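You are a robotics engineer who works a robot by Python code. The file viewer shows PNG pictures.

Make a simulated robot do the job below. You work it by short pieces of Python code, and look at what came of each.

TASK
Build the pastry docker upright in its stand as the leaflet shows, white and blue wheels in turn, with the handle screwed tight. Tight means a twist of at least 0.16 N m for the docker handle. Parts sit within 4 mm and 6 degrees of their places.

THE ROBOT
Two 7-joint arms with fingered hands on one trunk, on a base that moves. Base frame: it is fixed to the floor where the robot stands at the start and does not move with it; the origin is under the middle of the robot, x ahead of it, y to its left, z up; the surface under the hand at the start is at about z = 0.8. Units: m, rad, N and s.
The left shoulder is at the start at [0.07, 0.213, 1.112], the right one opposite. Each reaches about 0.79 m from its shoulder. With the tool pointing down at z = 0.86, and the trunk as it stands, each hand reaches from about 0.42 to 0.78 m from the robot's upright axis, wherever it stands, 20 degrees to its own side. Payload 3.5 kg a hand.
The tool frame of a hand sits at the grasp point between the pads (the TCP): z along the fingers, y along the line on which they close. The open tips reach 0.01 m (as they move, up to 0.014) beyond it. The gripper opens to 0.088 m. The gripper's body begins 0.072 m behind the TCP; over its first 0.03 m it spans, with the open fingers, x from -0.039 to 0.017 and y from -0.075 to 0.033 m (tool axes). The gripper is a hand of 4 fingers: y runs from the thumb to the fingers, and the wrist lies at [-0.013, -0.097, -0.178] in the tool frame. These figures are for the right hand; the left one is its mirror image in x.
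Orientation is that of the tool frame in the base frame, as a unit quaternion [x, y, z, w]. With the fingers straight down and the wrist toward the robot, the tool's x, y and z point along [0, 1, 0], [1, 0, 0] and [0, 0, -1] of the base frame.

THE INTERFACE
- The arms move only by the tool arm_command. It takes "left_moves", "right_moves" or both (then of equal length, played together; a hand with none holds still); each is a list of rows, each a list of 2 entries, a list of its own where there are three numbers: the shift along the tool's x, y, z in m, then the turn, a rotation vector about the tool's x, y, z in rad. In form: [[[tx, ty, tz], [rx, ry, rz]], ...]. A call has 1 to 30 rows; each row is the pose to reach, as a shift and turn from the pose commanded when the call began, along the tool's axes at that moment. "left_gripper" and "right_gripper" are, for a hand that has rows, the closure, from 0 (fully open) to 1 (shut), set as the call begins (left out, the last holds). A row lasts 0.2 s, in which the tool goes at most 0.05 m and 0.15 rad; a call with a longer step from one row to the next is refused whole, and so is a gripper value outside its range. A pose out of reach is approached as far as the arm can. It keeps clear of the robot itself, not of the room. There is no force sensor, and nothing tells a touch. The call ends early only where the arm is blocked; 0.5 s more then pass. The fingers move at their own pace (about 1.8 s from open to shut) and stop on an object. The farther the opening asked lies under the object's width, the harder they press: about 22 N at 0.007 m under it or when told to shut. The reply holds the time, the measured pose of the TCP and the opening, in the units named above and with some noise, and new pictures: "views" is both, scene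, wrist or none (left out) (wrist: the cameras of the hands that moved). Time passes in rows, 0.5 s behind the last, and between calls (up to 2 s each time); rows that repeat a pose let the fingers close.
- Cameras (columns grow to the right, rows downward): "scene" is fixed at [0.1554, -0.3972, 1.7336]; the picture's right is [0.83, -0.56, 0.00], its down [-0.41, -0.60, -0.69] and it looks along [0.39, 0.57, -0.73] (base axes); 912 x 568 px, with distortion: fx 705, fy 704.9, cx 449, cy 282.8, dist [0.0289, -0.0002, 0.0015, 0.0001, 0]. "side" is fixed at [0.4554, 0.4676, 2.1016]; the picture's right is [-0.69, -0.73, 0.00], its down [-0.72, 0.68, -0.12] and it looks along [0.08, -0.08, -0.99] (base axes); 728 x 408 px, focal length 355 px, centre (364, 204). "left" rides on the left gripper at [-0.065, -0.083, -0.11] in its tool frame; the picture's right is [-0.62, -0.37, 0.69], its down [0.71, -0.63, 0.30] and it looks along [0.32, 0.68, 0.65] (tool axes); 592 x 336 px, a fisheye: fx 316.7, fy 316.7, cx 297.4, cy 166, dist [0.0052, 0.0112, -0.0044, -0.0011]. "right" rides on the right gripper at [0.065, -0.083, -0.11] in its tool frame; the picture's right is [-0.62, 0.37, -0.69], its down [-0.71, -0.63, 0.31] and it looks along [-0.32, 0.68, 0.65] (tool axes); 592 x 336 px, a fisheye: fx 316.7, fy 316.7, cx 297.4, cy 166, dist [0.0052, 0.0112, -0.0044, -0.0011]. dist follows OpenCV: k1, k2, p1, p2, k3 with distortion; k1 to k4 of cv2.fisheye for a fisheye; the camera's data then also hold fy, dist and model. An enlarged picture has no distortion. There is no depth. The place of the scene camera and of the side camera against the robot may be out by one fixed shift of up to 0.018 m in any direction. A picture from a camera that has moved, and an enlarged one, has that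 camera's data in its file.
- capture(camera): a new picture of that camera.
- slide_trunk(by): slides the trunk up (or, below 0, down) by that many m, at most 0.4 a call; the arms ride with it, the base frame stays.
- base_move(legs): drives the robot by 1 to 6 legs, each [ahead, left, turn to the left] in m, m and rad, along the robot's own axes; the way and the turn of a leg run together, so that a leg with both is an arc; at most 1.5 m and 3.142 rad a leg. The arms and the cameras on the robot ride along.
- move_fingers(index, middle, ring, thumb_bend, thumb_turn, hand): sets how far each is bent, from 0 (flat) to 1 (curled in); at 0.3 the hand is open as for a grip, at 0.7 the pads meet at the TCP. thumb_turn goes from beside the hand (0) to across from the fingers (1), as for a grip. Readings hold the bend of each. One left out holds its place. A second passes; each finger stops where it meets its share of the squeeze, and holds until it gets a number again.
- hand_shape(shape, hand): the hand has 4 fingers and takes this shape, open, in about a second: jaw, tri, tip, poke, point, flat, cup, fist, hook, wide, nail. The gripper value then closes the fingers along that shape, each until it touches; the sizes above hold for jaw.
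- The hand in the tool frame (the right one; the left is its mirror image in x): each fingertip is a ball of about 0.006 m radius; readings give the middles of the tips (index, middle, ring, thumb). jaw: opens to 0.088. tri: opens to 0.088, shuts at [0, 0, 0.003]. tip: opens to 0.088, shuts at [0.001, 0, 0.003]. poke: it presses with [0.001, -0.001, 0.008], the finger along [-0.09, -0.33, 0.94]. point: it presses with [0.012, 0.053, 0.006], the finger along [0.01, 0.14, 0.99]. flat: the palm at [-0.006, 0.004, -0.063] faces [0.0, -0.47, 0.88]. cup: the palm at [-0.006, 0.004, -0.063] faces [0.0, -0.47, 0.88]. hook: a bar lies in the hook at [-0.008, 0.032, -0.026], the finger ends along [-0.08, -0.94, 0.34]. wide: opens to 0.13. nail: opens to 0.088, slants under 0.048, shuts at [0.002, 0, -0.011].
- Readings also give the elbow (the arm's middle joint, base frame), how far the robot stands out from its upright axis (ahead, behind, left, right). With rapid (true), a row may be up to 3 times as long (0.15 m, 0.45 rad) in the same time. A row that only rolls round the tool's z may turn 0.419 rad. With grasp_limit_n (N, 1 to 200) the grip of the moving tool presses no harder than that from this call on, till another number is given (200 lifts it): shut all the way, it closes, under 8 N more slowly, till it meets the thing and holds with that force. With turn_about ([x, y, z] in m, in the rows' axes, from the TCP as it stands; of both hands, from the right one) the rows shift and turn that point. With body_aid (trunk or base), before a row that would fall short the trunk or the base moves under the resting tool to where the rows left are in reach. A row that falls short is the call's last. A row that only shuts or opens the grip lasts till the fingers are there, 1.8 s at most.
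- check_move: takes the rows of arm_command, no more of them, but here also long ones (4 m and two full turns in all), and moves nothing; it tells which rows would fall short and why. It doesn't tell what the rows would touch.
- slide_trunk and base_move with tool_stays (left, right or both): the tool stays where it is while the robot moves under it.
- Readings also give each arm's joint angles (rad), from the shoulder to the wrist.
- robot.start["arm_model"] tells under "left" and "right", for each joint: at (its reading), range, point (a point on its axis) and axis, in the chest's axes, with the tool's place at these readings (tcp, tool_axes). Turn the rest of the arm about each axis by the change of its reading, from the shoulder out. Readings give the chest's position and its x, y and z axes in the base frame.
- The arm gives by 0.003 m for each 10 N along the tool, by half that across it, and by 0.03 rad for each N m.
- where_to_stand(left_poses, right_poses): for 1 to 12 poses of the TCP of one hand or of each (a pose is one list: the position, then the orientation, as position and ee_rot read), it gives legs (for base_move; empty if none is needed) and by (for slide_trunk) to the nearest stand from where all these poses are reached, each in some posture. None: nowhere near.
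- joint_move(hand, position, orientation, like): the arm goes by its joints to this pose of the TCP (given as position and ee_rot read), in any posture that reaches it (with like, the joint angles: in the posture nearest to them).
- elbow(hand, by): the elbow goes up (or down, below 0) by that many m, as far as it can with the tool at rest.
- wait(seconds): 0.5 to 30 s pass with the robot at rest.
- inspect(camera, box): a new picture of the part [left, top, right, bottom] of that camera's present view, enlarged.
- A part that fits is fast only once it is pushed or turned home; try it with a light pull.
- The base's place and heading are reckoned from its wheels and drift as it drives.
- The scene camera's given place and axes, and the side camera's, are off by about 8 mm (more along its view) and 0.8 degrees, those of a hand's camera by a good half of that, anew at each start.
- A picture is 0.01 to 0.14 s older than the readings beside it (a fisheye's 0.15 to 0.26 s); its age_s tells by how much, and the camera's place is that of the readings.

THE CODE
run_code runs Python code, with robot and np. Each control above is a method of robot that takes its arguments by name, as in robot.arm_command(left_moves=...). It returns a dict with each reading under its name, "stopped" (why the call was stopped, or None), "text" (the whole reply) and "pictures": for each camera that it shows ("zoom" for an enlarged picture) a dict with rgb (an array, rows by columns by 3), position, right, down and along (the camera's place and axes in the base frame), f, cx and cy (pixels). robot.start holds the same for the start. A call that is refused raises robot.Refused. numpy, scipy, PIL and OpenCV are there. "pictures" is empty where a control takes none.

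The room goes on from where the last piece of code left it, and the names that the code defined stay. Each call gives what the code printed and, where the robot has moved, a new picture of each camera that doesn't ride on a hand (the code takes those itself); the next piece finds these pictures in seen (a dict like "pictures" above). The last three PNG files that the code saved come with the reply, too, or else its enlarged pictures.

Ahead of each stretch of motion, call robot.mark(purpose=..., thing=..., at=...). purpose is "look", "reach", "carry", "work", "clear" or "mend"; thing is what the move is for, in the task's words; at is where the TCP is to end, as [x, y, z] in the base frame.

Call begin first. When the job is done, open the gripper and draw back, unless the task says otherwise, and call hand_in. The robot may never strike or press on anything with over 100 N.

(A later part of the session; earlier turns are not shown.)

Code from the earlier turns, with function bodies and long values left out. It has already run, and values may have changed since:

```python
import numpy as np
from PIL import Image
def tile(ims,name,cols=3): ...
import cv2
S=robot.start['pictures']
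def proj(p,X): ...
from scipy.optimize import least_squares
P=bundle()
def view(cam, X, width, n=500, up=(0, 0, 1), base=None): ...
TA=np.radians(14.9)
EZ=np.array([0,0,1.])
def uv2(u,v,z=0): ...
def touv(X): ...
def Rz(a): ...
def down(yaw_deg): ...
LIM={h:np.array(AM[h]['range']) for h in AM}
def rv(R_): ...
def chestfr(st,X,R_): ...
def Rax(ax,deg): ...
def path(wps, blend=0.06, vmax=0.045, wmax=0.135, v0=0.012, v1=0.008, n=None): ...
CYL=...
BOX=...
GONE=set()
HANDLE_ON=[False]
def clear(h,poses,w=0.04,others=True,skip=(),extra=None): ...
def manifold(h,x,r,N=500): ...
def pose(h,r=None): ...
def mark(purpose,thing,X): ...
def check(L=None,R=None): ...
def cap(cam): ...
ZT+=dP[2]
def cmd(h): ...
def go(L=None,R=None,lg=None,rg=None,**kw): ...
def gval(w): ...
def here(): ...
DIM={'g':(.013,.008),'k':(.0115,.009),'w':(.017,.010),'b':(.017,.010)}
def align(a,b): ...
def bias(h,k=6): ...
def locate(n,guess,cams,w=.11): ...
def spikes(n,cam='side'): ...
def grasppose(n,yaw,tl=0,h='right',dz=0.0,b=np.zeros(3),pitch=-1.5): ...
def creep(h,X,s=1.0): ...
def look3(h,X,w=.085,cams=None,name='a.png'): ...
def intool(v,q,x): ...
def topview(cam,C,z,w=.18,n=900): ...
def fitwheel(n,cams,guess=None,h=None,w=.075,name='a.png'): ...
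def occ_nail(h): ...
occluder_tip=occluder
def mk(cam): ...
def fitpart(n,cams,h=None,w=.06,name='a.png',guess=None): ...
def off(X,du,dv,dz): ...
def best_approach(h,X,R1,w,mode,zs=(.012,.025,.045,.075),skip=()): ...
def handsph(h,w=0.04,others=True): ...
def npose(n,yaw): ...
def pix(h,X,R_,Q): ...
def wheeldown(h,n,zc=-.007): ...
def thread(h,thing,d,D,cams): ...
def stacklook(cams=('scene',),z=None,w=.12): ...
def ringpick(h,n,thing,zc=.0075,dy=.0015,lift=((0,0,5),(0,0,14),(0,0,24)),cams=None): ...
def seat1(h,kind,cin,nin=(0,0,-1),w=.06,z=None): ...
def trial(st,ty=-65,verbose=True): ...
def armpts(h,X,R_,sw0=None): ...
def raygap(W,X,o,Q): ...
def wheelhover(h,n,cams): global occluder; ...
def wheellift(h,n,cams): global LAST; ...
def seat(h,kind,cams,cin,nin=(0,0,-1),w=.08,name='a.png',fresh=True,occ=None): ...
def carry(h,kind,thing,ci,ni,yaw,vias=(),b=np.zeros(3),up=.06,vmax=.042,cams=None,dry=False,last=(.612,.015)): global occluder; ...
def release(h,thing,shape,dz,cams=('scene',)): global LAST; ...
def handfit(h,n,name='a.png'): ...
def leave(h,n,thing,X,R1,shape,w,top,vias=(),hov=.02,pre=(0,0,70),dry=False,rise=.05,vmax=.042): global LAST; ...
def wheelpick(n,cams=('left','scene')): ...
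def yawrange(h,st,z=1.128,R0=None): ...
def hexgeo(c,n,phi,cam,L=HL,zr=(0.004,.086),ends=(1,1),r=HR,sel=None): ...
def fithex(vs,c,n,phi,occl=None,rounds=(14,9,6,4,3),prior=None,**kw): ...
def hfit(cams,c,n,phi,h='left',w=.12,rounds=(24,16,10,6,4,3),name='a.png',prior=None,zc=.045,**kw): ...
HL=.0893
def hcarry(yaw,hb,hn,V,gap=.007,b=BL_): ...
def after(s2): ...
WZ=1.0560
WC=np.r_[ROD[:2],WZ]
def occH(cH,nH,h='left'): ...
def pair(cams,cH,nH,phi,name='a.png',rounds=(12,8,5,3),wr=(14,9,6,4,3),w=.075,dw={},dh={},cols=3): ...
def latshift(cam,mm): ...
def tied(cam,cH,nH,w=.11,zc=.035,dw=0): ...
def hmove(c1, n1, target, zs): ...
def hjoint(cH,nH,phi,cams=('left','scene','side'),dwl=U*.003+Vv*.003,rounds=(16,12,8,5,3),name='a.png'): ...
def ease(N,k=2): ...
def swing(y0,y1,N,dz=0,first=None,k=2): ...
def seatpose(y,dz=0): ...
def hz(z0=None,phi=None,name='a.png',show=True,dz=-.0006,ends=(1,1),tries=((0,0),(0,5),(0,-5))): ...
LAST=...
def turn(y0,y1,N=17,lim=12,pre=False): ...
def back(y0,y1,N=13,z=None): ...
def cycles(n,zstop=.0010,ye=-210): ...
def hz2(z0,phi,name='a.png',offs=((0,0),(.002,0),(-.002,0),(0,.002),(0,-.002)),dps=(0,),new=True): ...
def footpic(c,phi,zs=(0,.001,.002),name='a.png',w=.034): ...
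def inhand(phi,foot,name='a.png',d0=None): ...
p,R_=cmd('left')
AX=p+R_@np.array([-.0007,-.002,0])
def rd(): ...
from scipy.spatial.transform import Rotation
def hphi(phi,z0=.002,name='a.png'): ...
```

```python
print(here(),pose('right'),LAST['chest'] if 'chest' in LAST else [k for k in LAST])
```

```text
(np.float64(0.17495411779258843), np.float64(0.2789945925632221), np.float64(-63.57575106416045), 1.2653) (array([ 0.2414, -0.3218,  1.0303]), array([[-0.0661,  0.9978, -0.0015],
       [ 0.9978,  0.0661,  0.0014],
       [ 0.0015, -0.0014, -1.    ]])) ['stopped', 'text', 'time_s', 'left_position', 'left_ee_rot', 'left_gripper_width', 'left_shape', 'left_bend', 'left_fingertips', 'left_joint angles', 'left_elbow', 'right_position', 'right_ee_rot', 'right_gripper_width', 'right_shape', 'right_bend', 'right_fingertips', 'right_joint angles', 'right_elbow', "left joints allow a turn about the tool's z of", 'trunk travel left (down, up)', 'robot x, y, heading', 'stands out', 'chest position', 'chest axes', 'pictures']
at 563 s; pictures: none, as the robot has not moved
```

```python
Xg=np.r_[pose('left')[0][:2],1.133];st=here()
print(LIM['left'].T.round(2),LIM['right'].T.round(2))
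for h in('left','right'):
  for yaw in(46,-14,-74,-134,-194):
    for b in(-90,-65,65,90):
        R_=down(yaw)@Rax((0,1,0),b)
        Q,sw,m,pts=manifold(h,*chestfr(st,Xg,R_),150)
        ok=Q[:,0]>0 if h=='left' else np.ones(len(Q),bool)
        if ok.any():
            i=np.argmax(np.where(ok,m,-9));W=pts[i]@Rz(TA+np.radians(st[2])).T+uv2(st[0],st[1],st[3])
            print(h,yaw,b,'margin %.2f sw %.0f'%(m[i],sw[i]),Q[i].round(2),'elbow',touv(W[3]).round(2),'wrist',touv(W[5]).round(2))
```

```text
[[-1.15 -0.4  -2.57  0.03 -1.47 -2.01 -3.  ]
 [ 2.97  2.57  2.57  2.51  1.47  2.01  3.  ]] [[-1.15 -0.4  -2.57  0.03 -1.47 -2.01 -3.  ]
 [ 2.97  2.57  2.57  2.51  1.47  2.01  3.  ]]
left 46 -65 margin 0.00 sw -177 [ 2.25 -0.35  0.54  1.93  1.47 -0.09  2.6 ] elbow [0.39 0.06 1.42] wrist [ 0.4  -0.04  1.2 ]
left -14 -90 margin 0.22 sw 95 [ 1.09  1.15  1.22  2.29 -1.21  0.7  -0.9 ] elbow [0.68 0.32 1.19] wrist [0.54 0.11 1.12]
left -14 -65 margin 0.12 sw -163 [ 2.34 -0.2  -0.53  2.4  -1.03  1.1   0.74] elbow [0.46 0.09 1.45] wrist [0.54 0.1  1.2 ]
left -74 -90 margin 0.93 sw 107 [ 1.49  1.2   1.08  1.58 -0.53 -0.73 -0.04] elbow [0.69 0.31 1.24] wrist [0.74 0.06 1.12]
left -74 -65 margin 0.79 sw 95 [ 1.37  1.29  1.68  1.72  0.38 -0.56 -0.59] elbow [0.69 0.34 1.25] wrist [0.72 0.05 1.2 ]
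left -74 65 margin 0.10 sw -177 [ 2.36 -0.31  0.53  1.99  1.3   0.2  -0.17] elbow [0.4  0.08 1.45] wrist [ 0.41 -0.03  1.22]
left -74 90 margin 0.00 sw -13 [ 0.33 -0.31  2.57  1.86 -1.39  0.08  0.83] elbow [0.35 0.16 1.01] wrist [ 0.39 -0.04  1.15]
left -134 65 margin 0.15 sw 180 [ 2.43  0.07 -0.42  2.37 -1.21  0.76 -2.38] elbow [0.52 0.14 1.47] wrist [0.55 0.09 1.22]
left -134 90 margin 0.16 sw 114 [ 1.76  1.    0.48  2.36 -1.26  0.65  2.48] elbow [0.69 0.26 1.27] wrist [0.53 0.11 1.15]
left -194 65 margin 0.32 sw 134 [ 2.31  0.88  0.11  1.67 -0.77 -0.83 -2.68] elbow [0.67 0.27 1.37] wrist [0.72 0.04 1.22]
left -194 90 margin 0.30 sw 86 [ 0.75  1.24  2.26  1.69  0.3  -0.95  2.7 ] elbow [0.68 0.35 1.19] wrist [0.73 0.06 1.15]
right 46 -90 margin 0.53 sw 56 [ 0.94  0.13  1.8   1.71 -0.13  0.48  2.46] elbow [ 0.11 -0.1   1.1 ] wrist [ 0.4  -0.03  1.15]
right 46 -65 margin 0.48 sw 109 [ 1.73  0.08  1.3   1.68  0.2   0.46 -2.52] elbow [ 0.15 -0.14  1.31] wrist [ 0.41 -0.05  1.22]
right -14 65 margin 0.32 sw 108 [ 1.57 -0.08  1.26  0.78  0.06 -0.88 -0.35] elbow [ 0.19 -0.12  1.26] wrist [ 0.46 -0.22  1.2 ]
right -14 90 margin 0.23 sw 87 [ 1.31 -0.17  1.5   0.49 -0.02 -1.12 -0.24] elbow [ 0.21 -0.09  1.19] wrist [ 0.45 -0.23  1.12]
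right -74 65 margin 0.53 sw 81 [ 1.33  0.13  1.68  1.7   0.38  0.89 -0.2 ] elbow [ 0.13 -0.14  1.2 ] wrist [ 0.4  -0.04  1.2 ]
right -74 90 margin 0.55 sw 72 [ 1.12  0.15  1.48  1.64 -0.51  0.65 -0.59] elbow [ 0.12 -0.12  1.13] wrist [ 0.39 -0.04  1.12]
at 563 s; pictures: none, as the robot has not moved
```

```python
p,R_=cmd('left');Rs=down(-70)@Rax((0,1,0),-85)
Xs=np.r_[AX[:2],1.131]-Rs[:,2]*.002
ps=[(p,R_)]+path([(p,R_),(Xs,Rs)],v0=.015,v1=.012)
print(len(ps),check(L=ps),touv(Xs))
HANDLE_ON[0]=True
print(clear('left',ps,.044,'tri',skip=('top',)))
if check(L=ps)=='OK':
    mark('reach','handle',Xs);go(L=ps,lg=gval(.044),grasp_limit_n=20)
    print(LAST['left_fingertips'])
    S['scene']=cap('scene');S['side']=cap('side');X=np.r_[WC[:2],1.131]
    tile([Image.fromarray(view(c,X,.09,650)['rgb']) for c in('scene','side','left')],'a.png',3)
```

```text
15 OK [ 0.5948 -0.0841  1.1312]
[(46.9, 'rod', 14, 37), (49.1, 'stack', 14, 37), (206.1, 'grip', 14, 38), (215.4, 'box', 14, 32)]
t 568.2 n 15 err mm [-3.4 -0.8 -0.9] deg [-0.01 -0.1  -0.24]
left uvz [ 0.5914 -0.084   1.1303] w 0.0445 swiv 125 q [ 1.97  1.06  0.36  1.64 -0.87 -0.52  0.07] margin 0.60
[[0.0, 0.0285, 0.0044], [0.0079, -0.0026, -0.0403], [0.021, -0.0063, -0.046], [-0.0006, -0.0292, 0.0022]]
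at 568 s; pictures: scene, side, a.png
```

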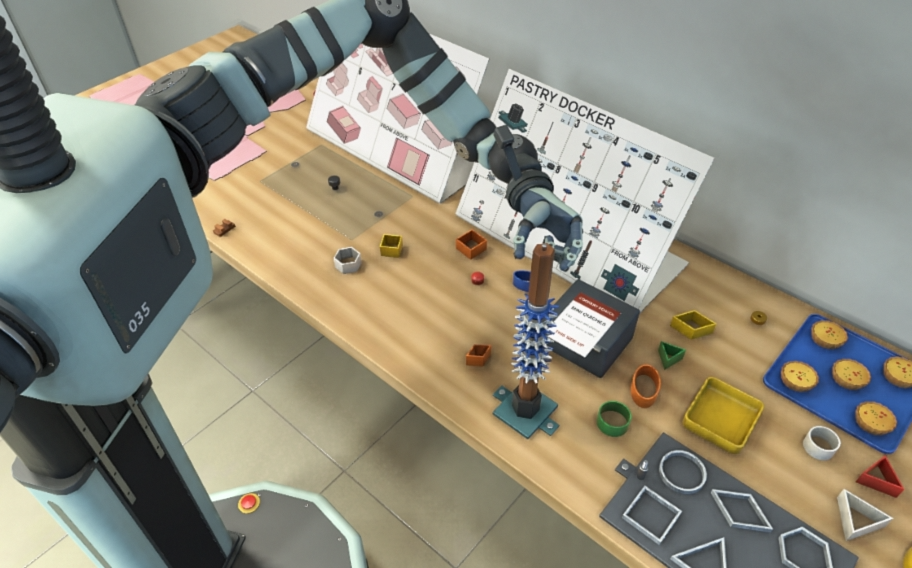

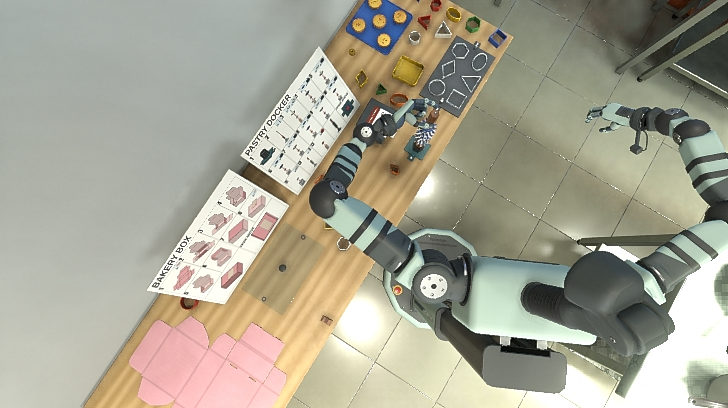

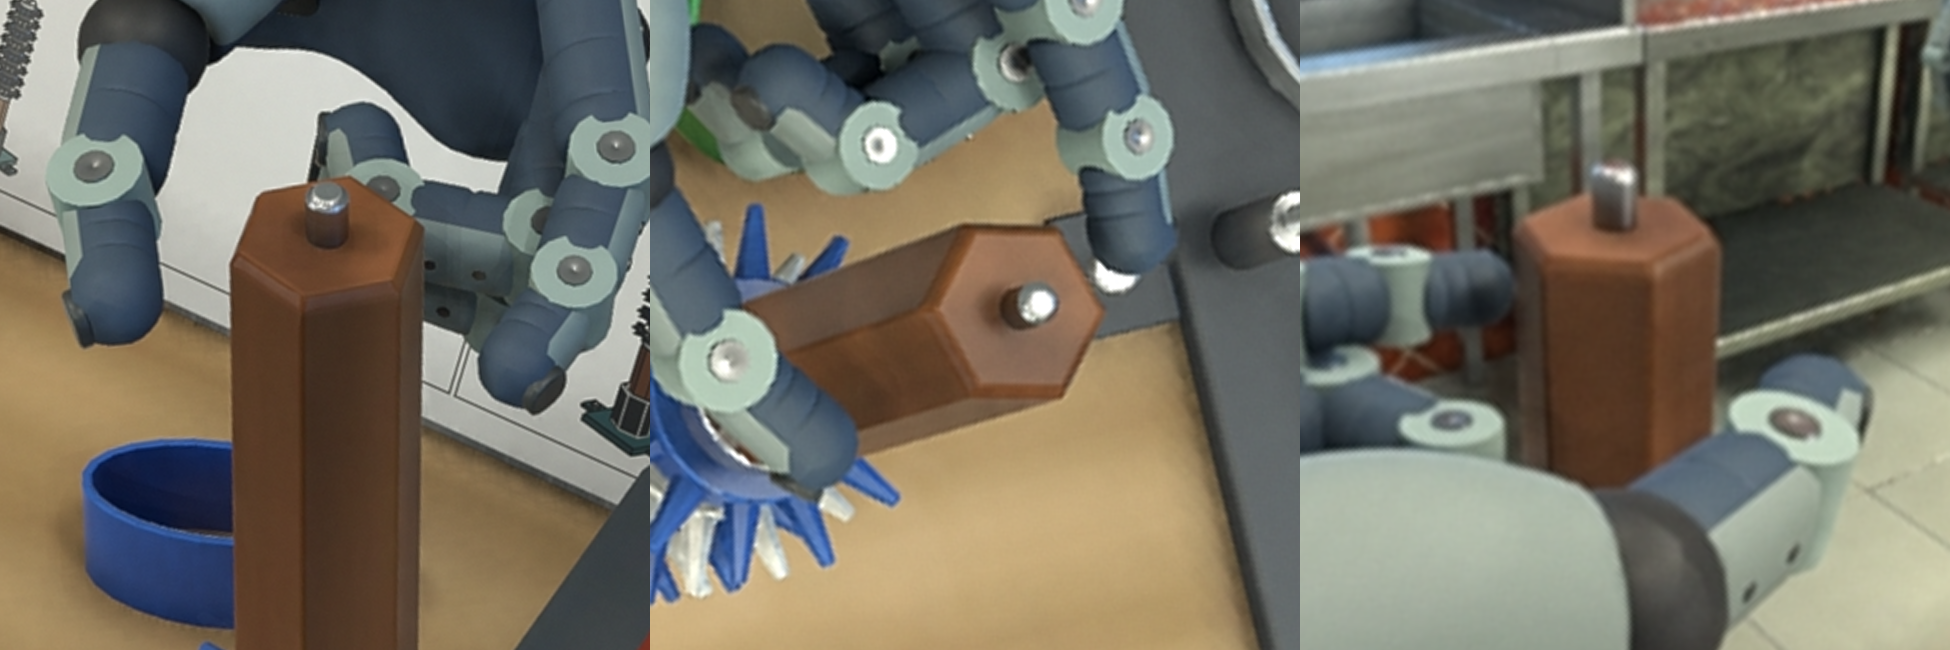

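```python
X=np.r_[WC[:2],1.131];vs=[view(c,X,.09,650) for c in('scene','side')]
def tri2(vs,uvs):
    r=least_squares(lambda x:np.concatenate([proj(v,x)[0]-u for v,u in zip(vs,uvs)]),X,x_scale=.001);return r.x,r.fun.round(1)
th,e1=tri2(vs,[(118,300),(165,447)]);ix,e2=tri2(vs,[(520,365),(482,232)]);print(touv(th-X)*1e3,e1,touv(ix-X)*1e3,e2)
p,R_=pose('left');print('axis from the tips middle, tool mm',R_.T@(X-(th+ix)/2)*1e3)
r=hz2(.002,17,offs=((0,0),),name='b.png')
for k in range(4):
    LAST=robot.capture(camera='side');rd()
```

```text
[-11.1949  27.1917  -0.0225] [-2.3  1.   1.2 -2.1] [  7.6849 -26.8643  -0.4811] [-0.1  0.   0.  -0.1]
axis from the tips middle, tool mm [-0.1087  0.7476 -1.6123]
(0, 0, 0) foot [ 0.25 -0.23  2.32] tilt [-0.   0.1] phi 16.5 q 0.48 [243, 140]
Traceback (most recent call last):
  File "code298", line 8, in <module>
    LAST=robot.capture(camera='side');rd()
                                      ~~^^
  File "code293", line 3, in rd
    T=np.array(LAST['left_fingertips'])[[0,3]]*1e3;p,R_=pose('left');pc,Rc=cmd('left')
               ~~~~^^^^^^^^^^^^^^^^^^^
KeyError: 'left_fingertips'
at 568 s; pictures: b.png
```

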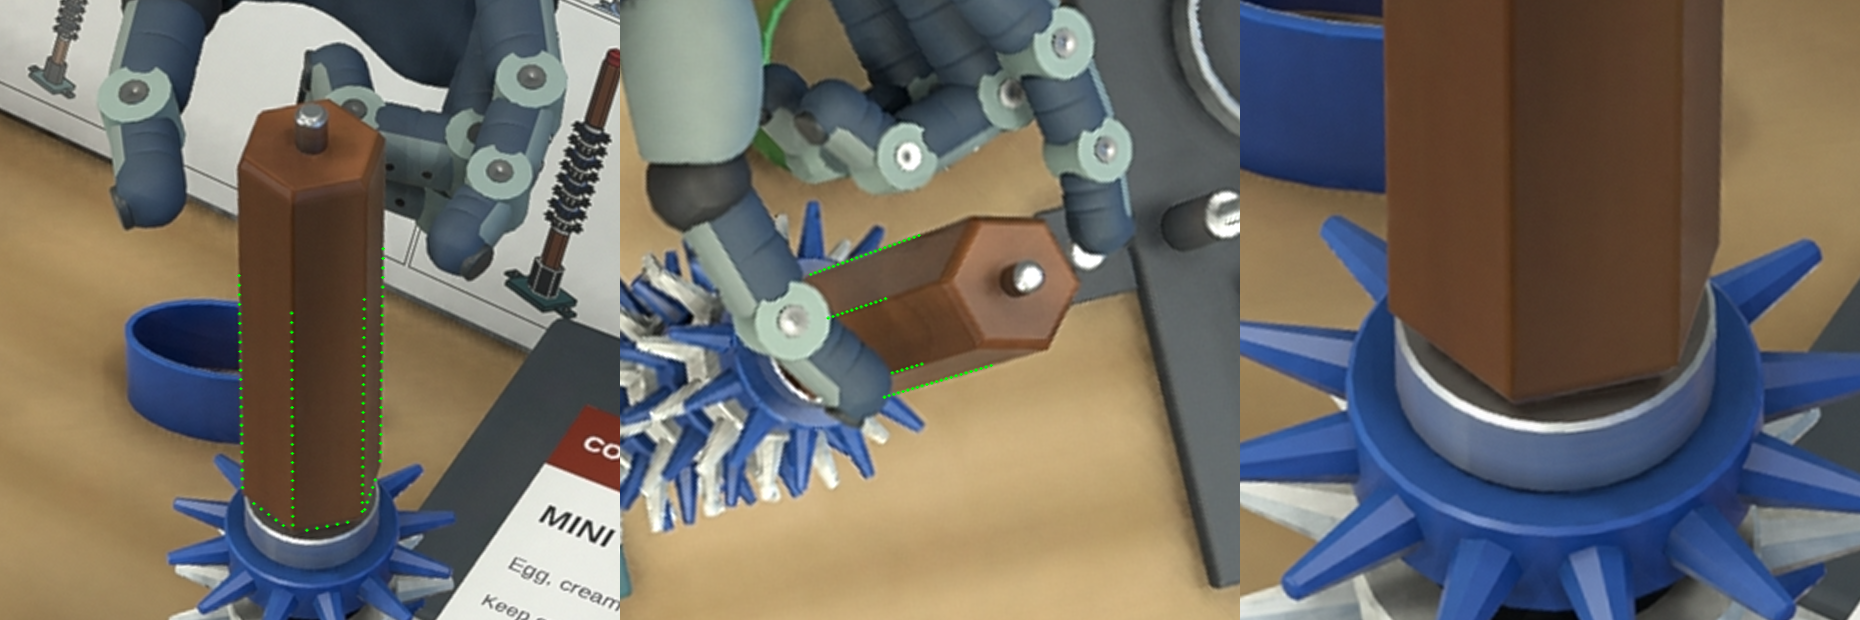

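```python
def fresh():
    return robot.check_move(left_moves=[[[0,0,0],[0,0,0]]])
t=fresh();print([k for k in t])
if 'left_fingertips' in t: LAST=t
else: LAST=robot.wait(seconds=.5)
def yawerr(n=12):
    global LAST
    o=[]
    for k in range(n):
        t=fresh()
        if 'left_ee_rot' in t: LAST=t
        o.append(np.degrees(rv(pose('left')[1]@cmd('left')[1].T))[2])
    print('yaw err %.3f +- %.3f'%(np.mean(o),np.std(o)))
yawerr()
pc,Rc=cmd('left');CA=pc+Rc[:,2]*.0017
def side(y): 
    R_=down(y)@Rax((0,1,0),-85);return CA-R_[:,2]*.0017,R_
mark('work','handle',pc)
go(L=[side(-70)],lg=1.0,grasp_limit_n=20,quiet=True);rd();yawerr()
go(L=[side(y) for y in(-74,-80,-84,-86)],quiet=True);rd();yawerr()
ph=hphi(12)
```

```text
['stopped', 'text', 'every row is in reach', 'left fingertips at the last pose, as now bent (base frame)', 'pictures']
yaw err -0.323 +- 0.000
index [-0.8 12.8  4.4] thumb [ -0.2 -17.9   2.4] dx -0.6 yawerr -0.32 pos [ 0.5913 -0.084   1.1302]
yaw err -0.323 +- 0.000
index [-1.  12.4  2.4] thumb [ -1.4 -18.9   3.8] dx 0.4 yawerr 0.64 pos [ 0.592  -0.0858  1.1302]
yaw err 0.643 +- 0.000
phi 15.8 side shift -1.3 q 0.39
at 571 s; pictures: scene, side, a.png
```

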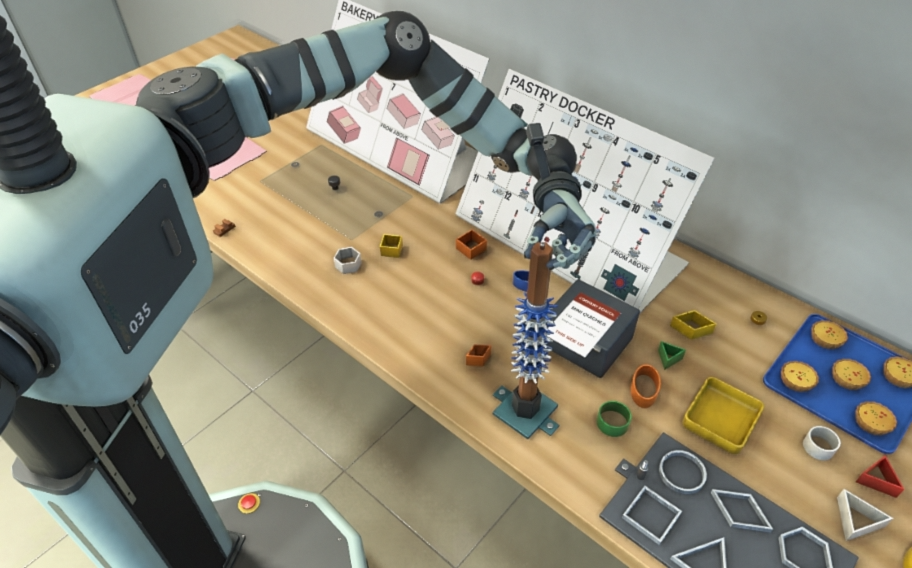

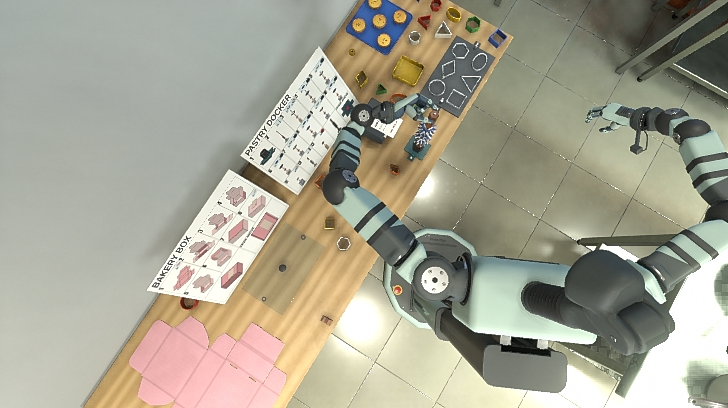

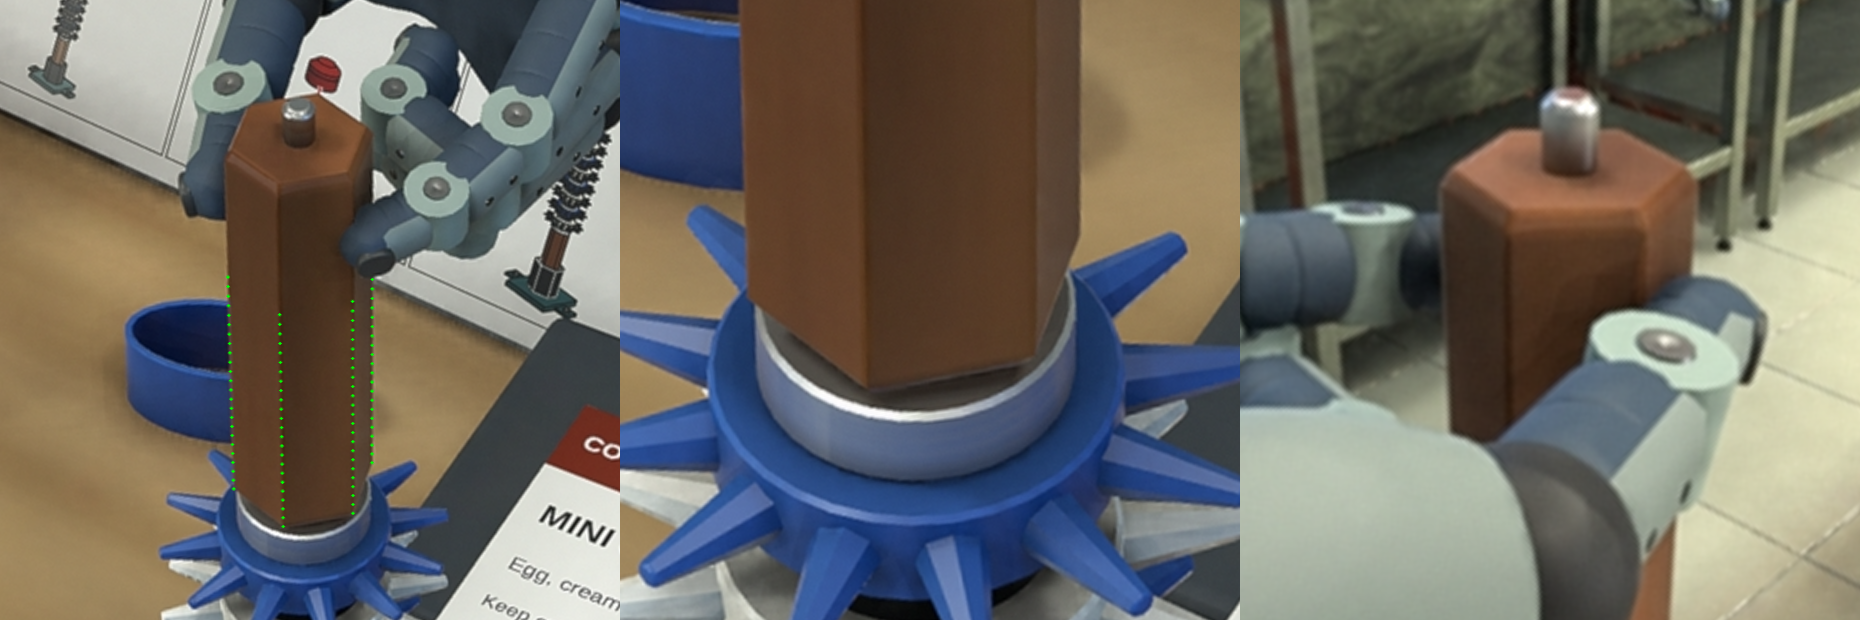

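```python
go(L=[side(y) for y in(-90,-93,-93)],quiet=True);rd();print(LAST['left_bend'],LAST['left_gripper_width'])
ph=hphi(12)
```

```text
index [-1.  12.4  2.4] thumb [ -1.8 -19.9   2.8] dx 0.8 yawerr 0.85 pos [ 0.5933 -0.0867  1.1314]
[0.65, 1.0, 1.0, 0.6, 1.0] 0.0143
phi 15.5 side shift -0.7 q 0.45
at 572 s; pictures: scene, side, a.png
```

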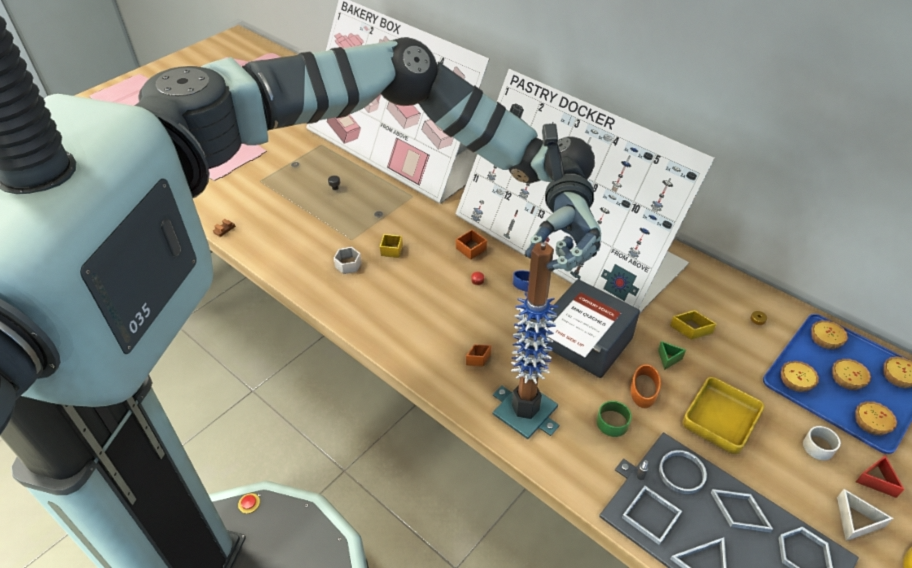

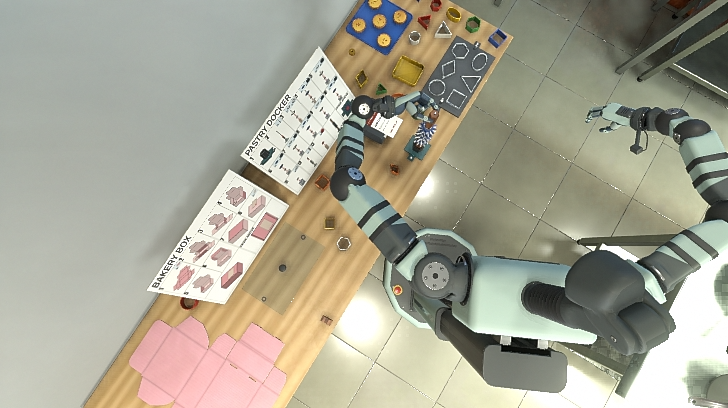

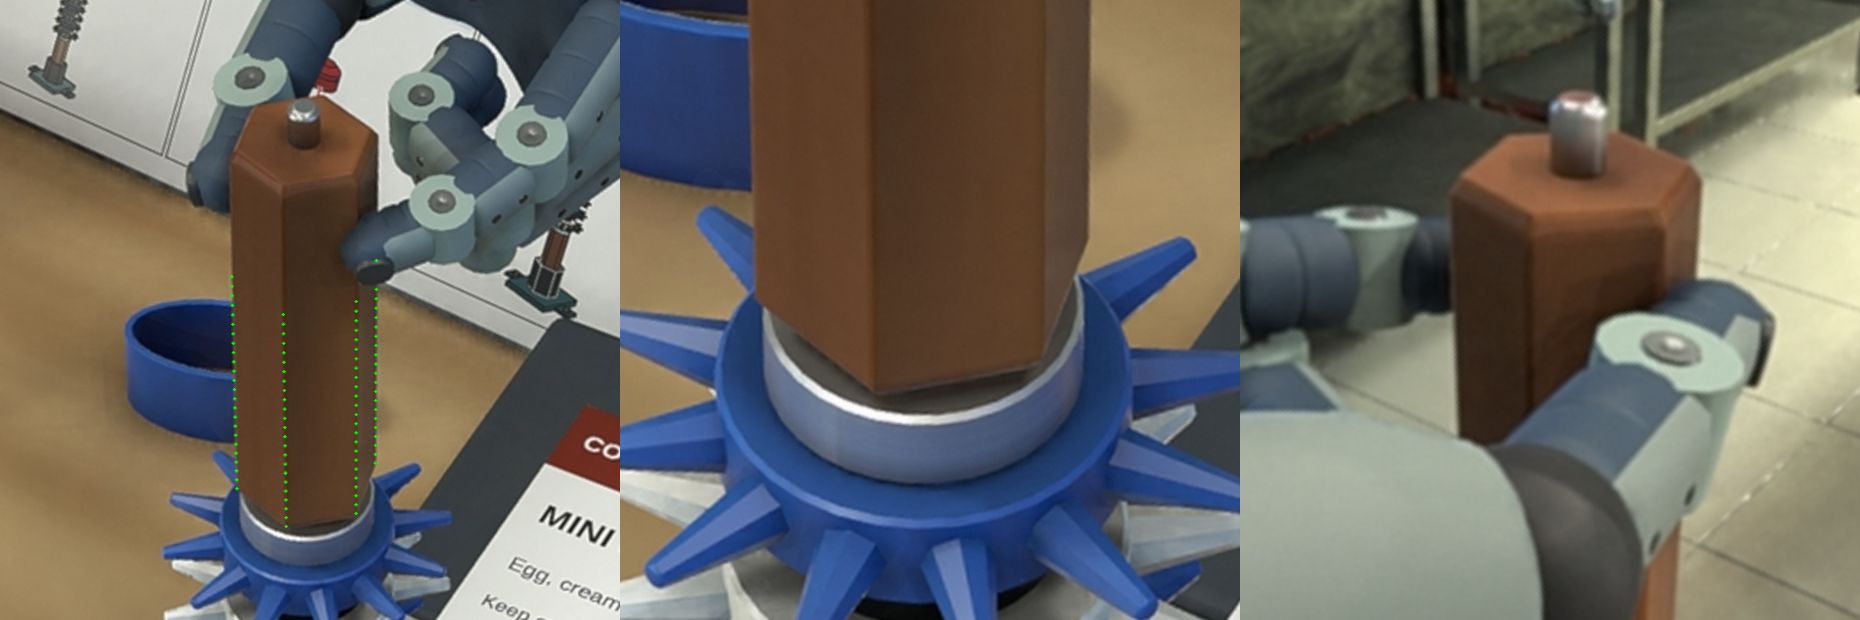

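```python
print(touv(P['cap']),[ (k,touv(p).round(4)) for k,p in P.items() if k not in GONE],CYL,BOX)
ims=[Image.fromarray(view(c,P['cap']+EZ*.004,.06,640)['rgb']) for c in('scene','side')]
z=robot.inspect(camera='side',box=[255,50,365,190])['pictures']['zoom']
ims.append(Image.fromarray(z['rgb']));tile(ims[:2],'a.png',2);ims[2].save('b.png')
z=robot.inspect(camera='scene',box=[530,200,680,310])['pictures']['zoom'];Image.fromarray(z['rgb']).save('c.png')
```

```text
[0.7589 0.1505 0.8055] [('cap', array([0.7589, 0.1505, 0.8055]))] {'orsq': (0.816, 0.213, 0.033, 0.025), 'blueell': (0.8065, 0.0727, 0.031, 0.025), 'ysq': (0.7136, 0.327, 0.027, 0.025), 'whex': (0.631, 0.362, 0.027, 0.025), 'ordia': (0.6207, 0.033, 0.024, 0.025), 'green': (0.66, -0.2035, 0.025, 0.025), 'diamond': (0.91, -0.205, 0.037, 0.025), 'gtri': (0.825, -0.2074, 0.024, 0.025), 'brass': (1.0057, -0.2807, 0.013, 0.01), 'wcyl': (0.825, -0.455, 0.022, 0.025), 'rest': (0.546, 0.625, 0.022, 0.018), 'knob': (0.76, 0.55, 0.014, 0.03), 'sock': (np.float64(0.5893983480975901), np.float64(-0.0890802330962545), 0.022, 0.048), 'post': (0.6, -0.283, 0.007, 0.04), 'or0': (0.762, -0.2, 0.0165, 0.025), 'or1': (0.746, -0.2075, 0.021, 0.025), 'or2': (0.73, -0.215, 0.0165, 0.025)} {'box': ([0.713, -0.146, 0.7986], [0.832, -0.022, 0.875]), 'card': ([0.68, -0.127, 0.873], [0.72, -0.048, 0.876]), 'tray': ([0.72, -0.385, 0.7986], [0.83, -0.275, 0.82]), 'board': ([0.515, -0.565, 0.7986], [0.692, -0.272, 0.815]), 'plate': ([0.55, -0.13, 0.7986], [0.632, -0.048, 0.807]), 'pane': ([0.67, 0.41, 0.7986], [0.85, 0.7, 0.802]), 'table': ([0.507, -0.66, 0.76], [1.1, 1.3, np.float64(0.79932596502659)])}
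at 572 s; pictures: a.png, b.png, c.png
```

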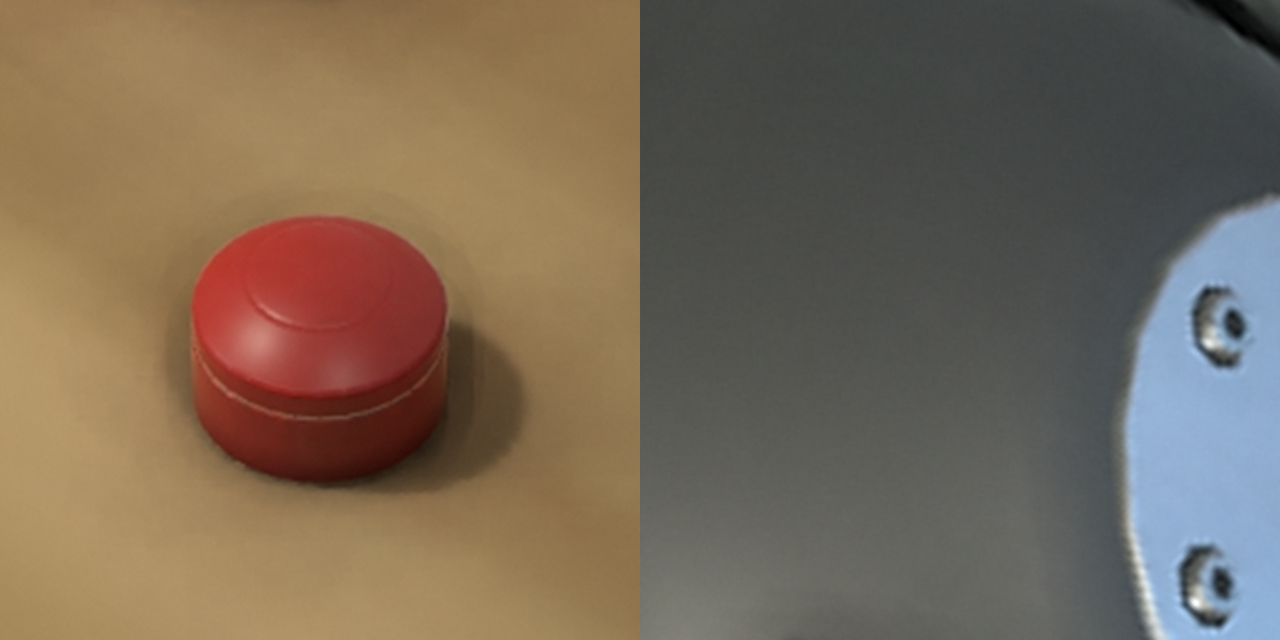

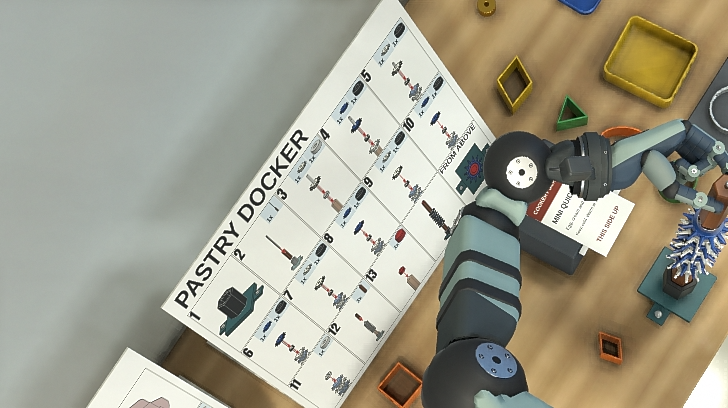

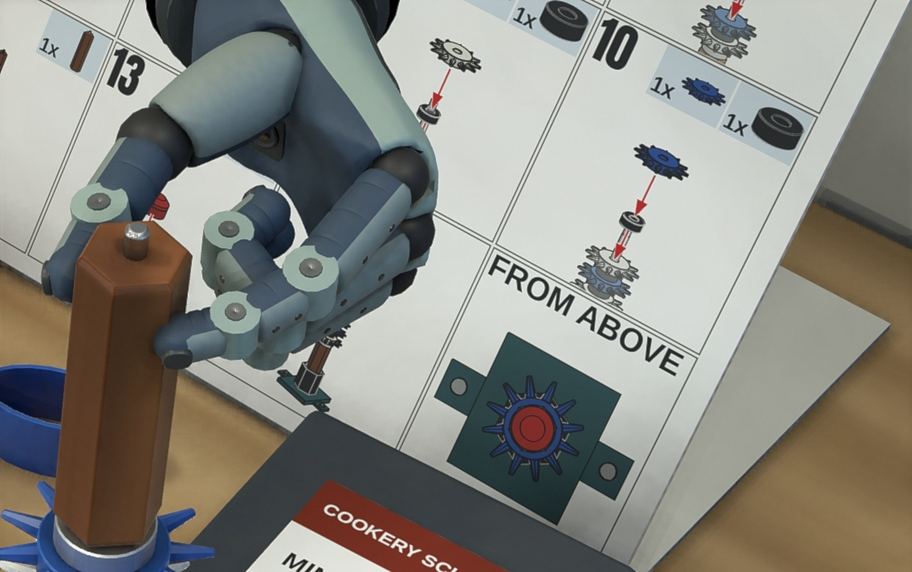

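```python
DIM['c']=(.012,.0114)
p,R_=cmd('left');Xc,Rc=grasppose('cap',-60,2.5,'left',0.002,pitch=-.7);print(touv(Xc),Xc[2]-ZT)
w1=(p-R_[:,2]*.055+EZ*.003,R_,.03);topc=(Xc+EZ*.05,Rc)
ps1=[(p,R_)]+path([(p,R_),w1,(off(Xc,-15,-25,120),Rc@Rax((0,1,0),-10),.06),topc],v0=.01,v1=.008)
print(len(ps1),check(L=ps1));print(clear('left',ps1,.05,'tri',skip=('top',)),clear('left',ps1[4:],.05,'tri'),clear('left',[topc],.088,'jaw'))
ps2=[(Xc+EZ*z,Rc) for z in(.04,.028,.02,.01,0)];print(clear('left',ps2,.04,'tri',skip=('cap','table')))
for i in(3,7,11,15,len(ps1)-1):
    a=armpts('left',*ps1[min(i,len(ps1)-1)]);print(i,touv(a[0][3]).round(2),touv(a[0][5]).round(2),round(a[1]),round(a[2],2))
```

```text
[0.7587 0.1505 0.8088] 0.00949722888813942
18 OK
[(37.3, 'blueell', 17, 0), (38.2, 'cap', 17, 10), (46.0, 'rod', 0, 37), (48.8, 'stack', 0, 37)] [(37.3, 'blueell', 13, 0), (38.2, 'cap', 13, 10), (50.1, 'table', 13, 10), (51.1, 'orsq', 13, 10)] [(25.8, 'blueell', 0, 0), (47.3, 'cap', 0, 10), (47.9, 'table', 0, 10), (52.8, 'orsq', 0, 10)]
[(21.8, 'blueell', 4, 24), (30.0, 'orsq', 4, 37), (81.2, 'leaf1', 4, 23), (104.3, 'ysq', 4, 32)]
3 [0.68 0.26 1.24] [0.84 0.02 1.15] 104 0.65
7 [0.69 0.35 1.28] [0.82 0.12 1.16] 115 1.04
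11 [0.66 0.43 1.25] [0.76 0.2  1.14] 105 0.74
15 [0.67 0.21 1.33] [0.72 0.24 1.06] 189 0.66
17 [0.67 0.22 1.31] [0.71 0.24 1.04] 187 0.7
at 572 s; pictures: scene, side
```

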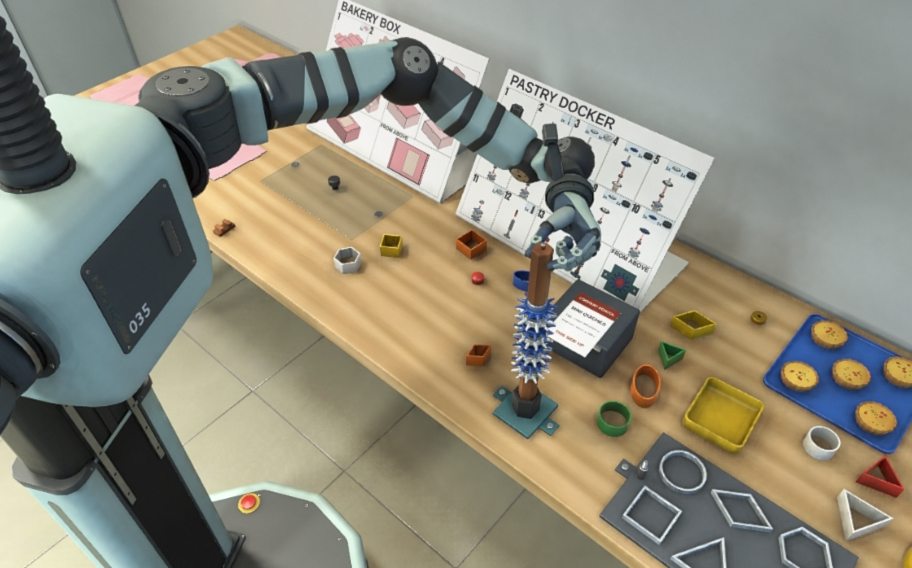

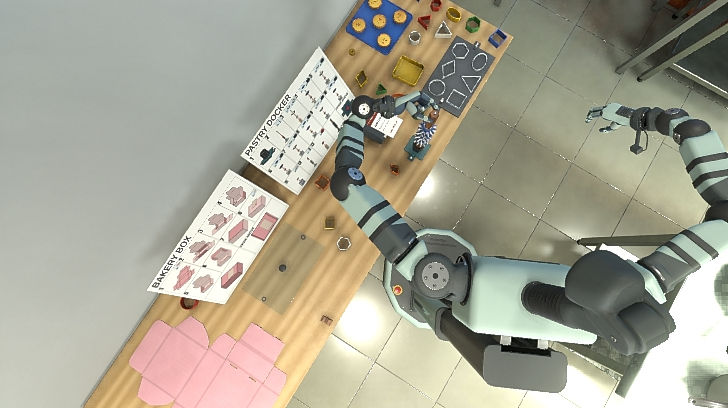

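```python
mark('clear','handle',w1[0])
go(L=ps1[:1],lg=gval(.046),grasp_limit_n=20,quiet=True);rd()
ph=hphi(15,name='b.png')
mark('reach','red cap',Xc+EZ*.02)
go(L=ps1[1:])
LAST=robot.hand_shape(shape='tri',hand='left')
go(L=[(Xc+EZ*z,Rc) for z in(.044,.034,.026,.022,.022)],lg=gval(.038),grasp_limit_n=20)
print(LAST['left_fingertips'])
S['scene']=cap('scene');S['side']=cap('side')
tile([Image.fromarray(view(c,P['cap']+EZ*.012,.09,650)['rgb']) for c in('scene','side','left')],'a.png',3)
```

```text
index [-0.1 29.8  3.1] thumb [  0.  -30.3   3.4] dx -0.1 yawerr -0.21 pos [ 0.5913 -0.0841  1.1313]
phi 17.1 side shift 0.3 q 0.44
t 578.0 n 17 err mm [-2.7 -1.   0.5] deg [-0.16 -0.13  0.03]
left uvz [0.7558 0.1502 0.8594] w 0.0461 swiv -165 q [ 1.87  0.65 -0.6   1.82 -0.85  0.51 -0.84] margin 0.61
t 581.0 n 5 err mm [-0.7 -2.   0.7] deg [-0.16 -0.13  0.03]
left uvz [0.7575 0.1488 0.8316] w 0.0387 swiv -165 q [ 1.75  0.67 -0.52  1.74 -0.83  0.53 -0.82] margin 0.64
[[-0.0072, 0.025, 0.0048], [0.0072, 0.0255, 0.0033], [0.021, -0.0059, -0.0468], [0.0, -0.0251, 0.0018]]
at 581 s; pictures: scene, side, b.png, a.png
```

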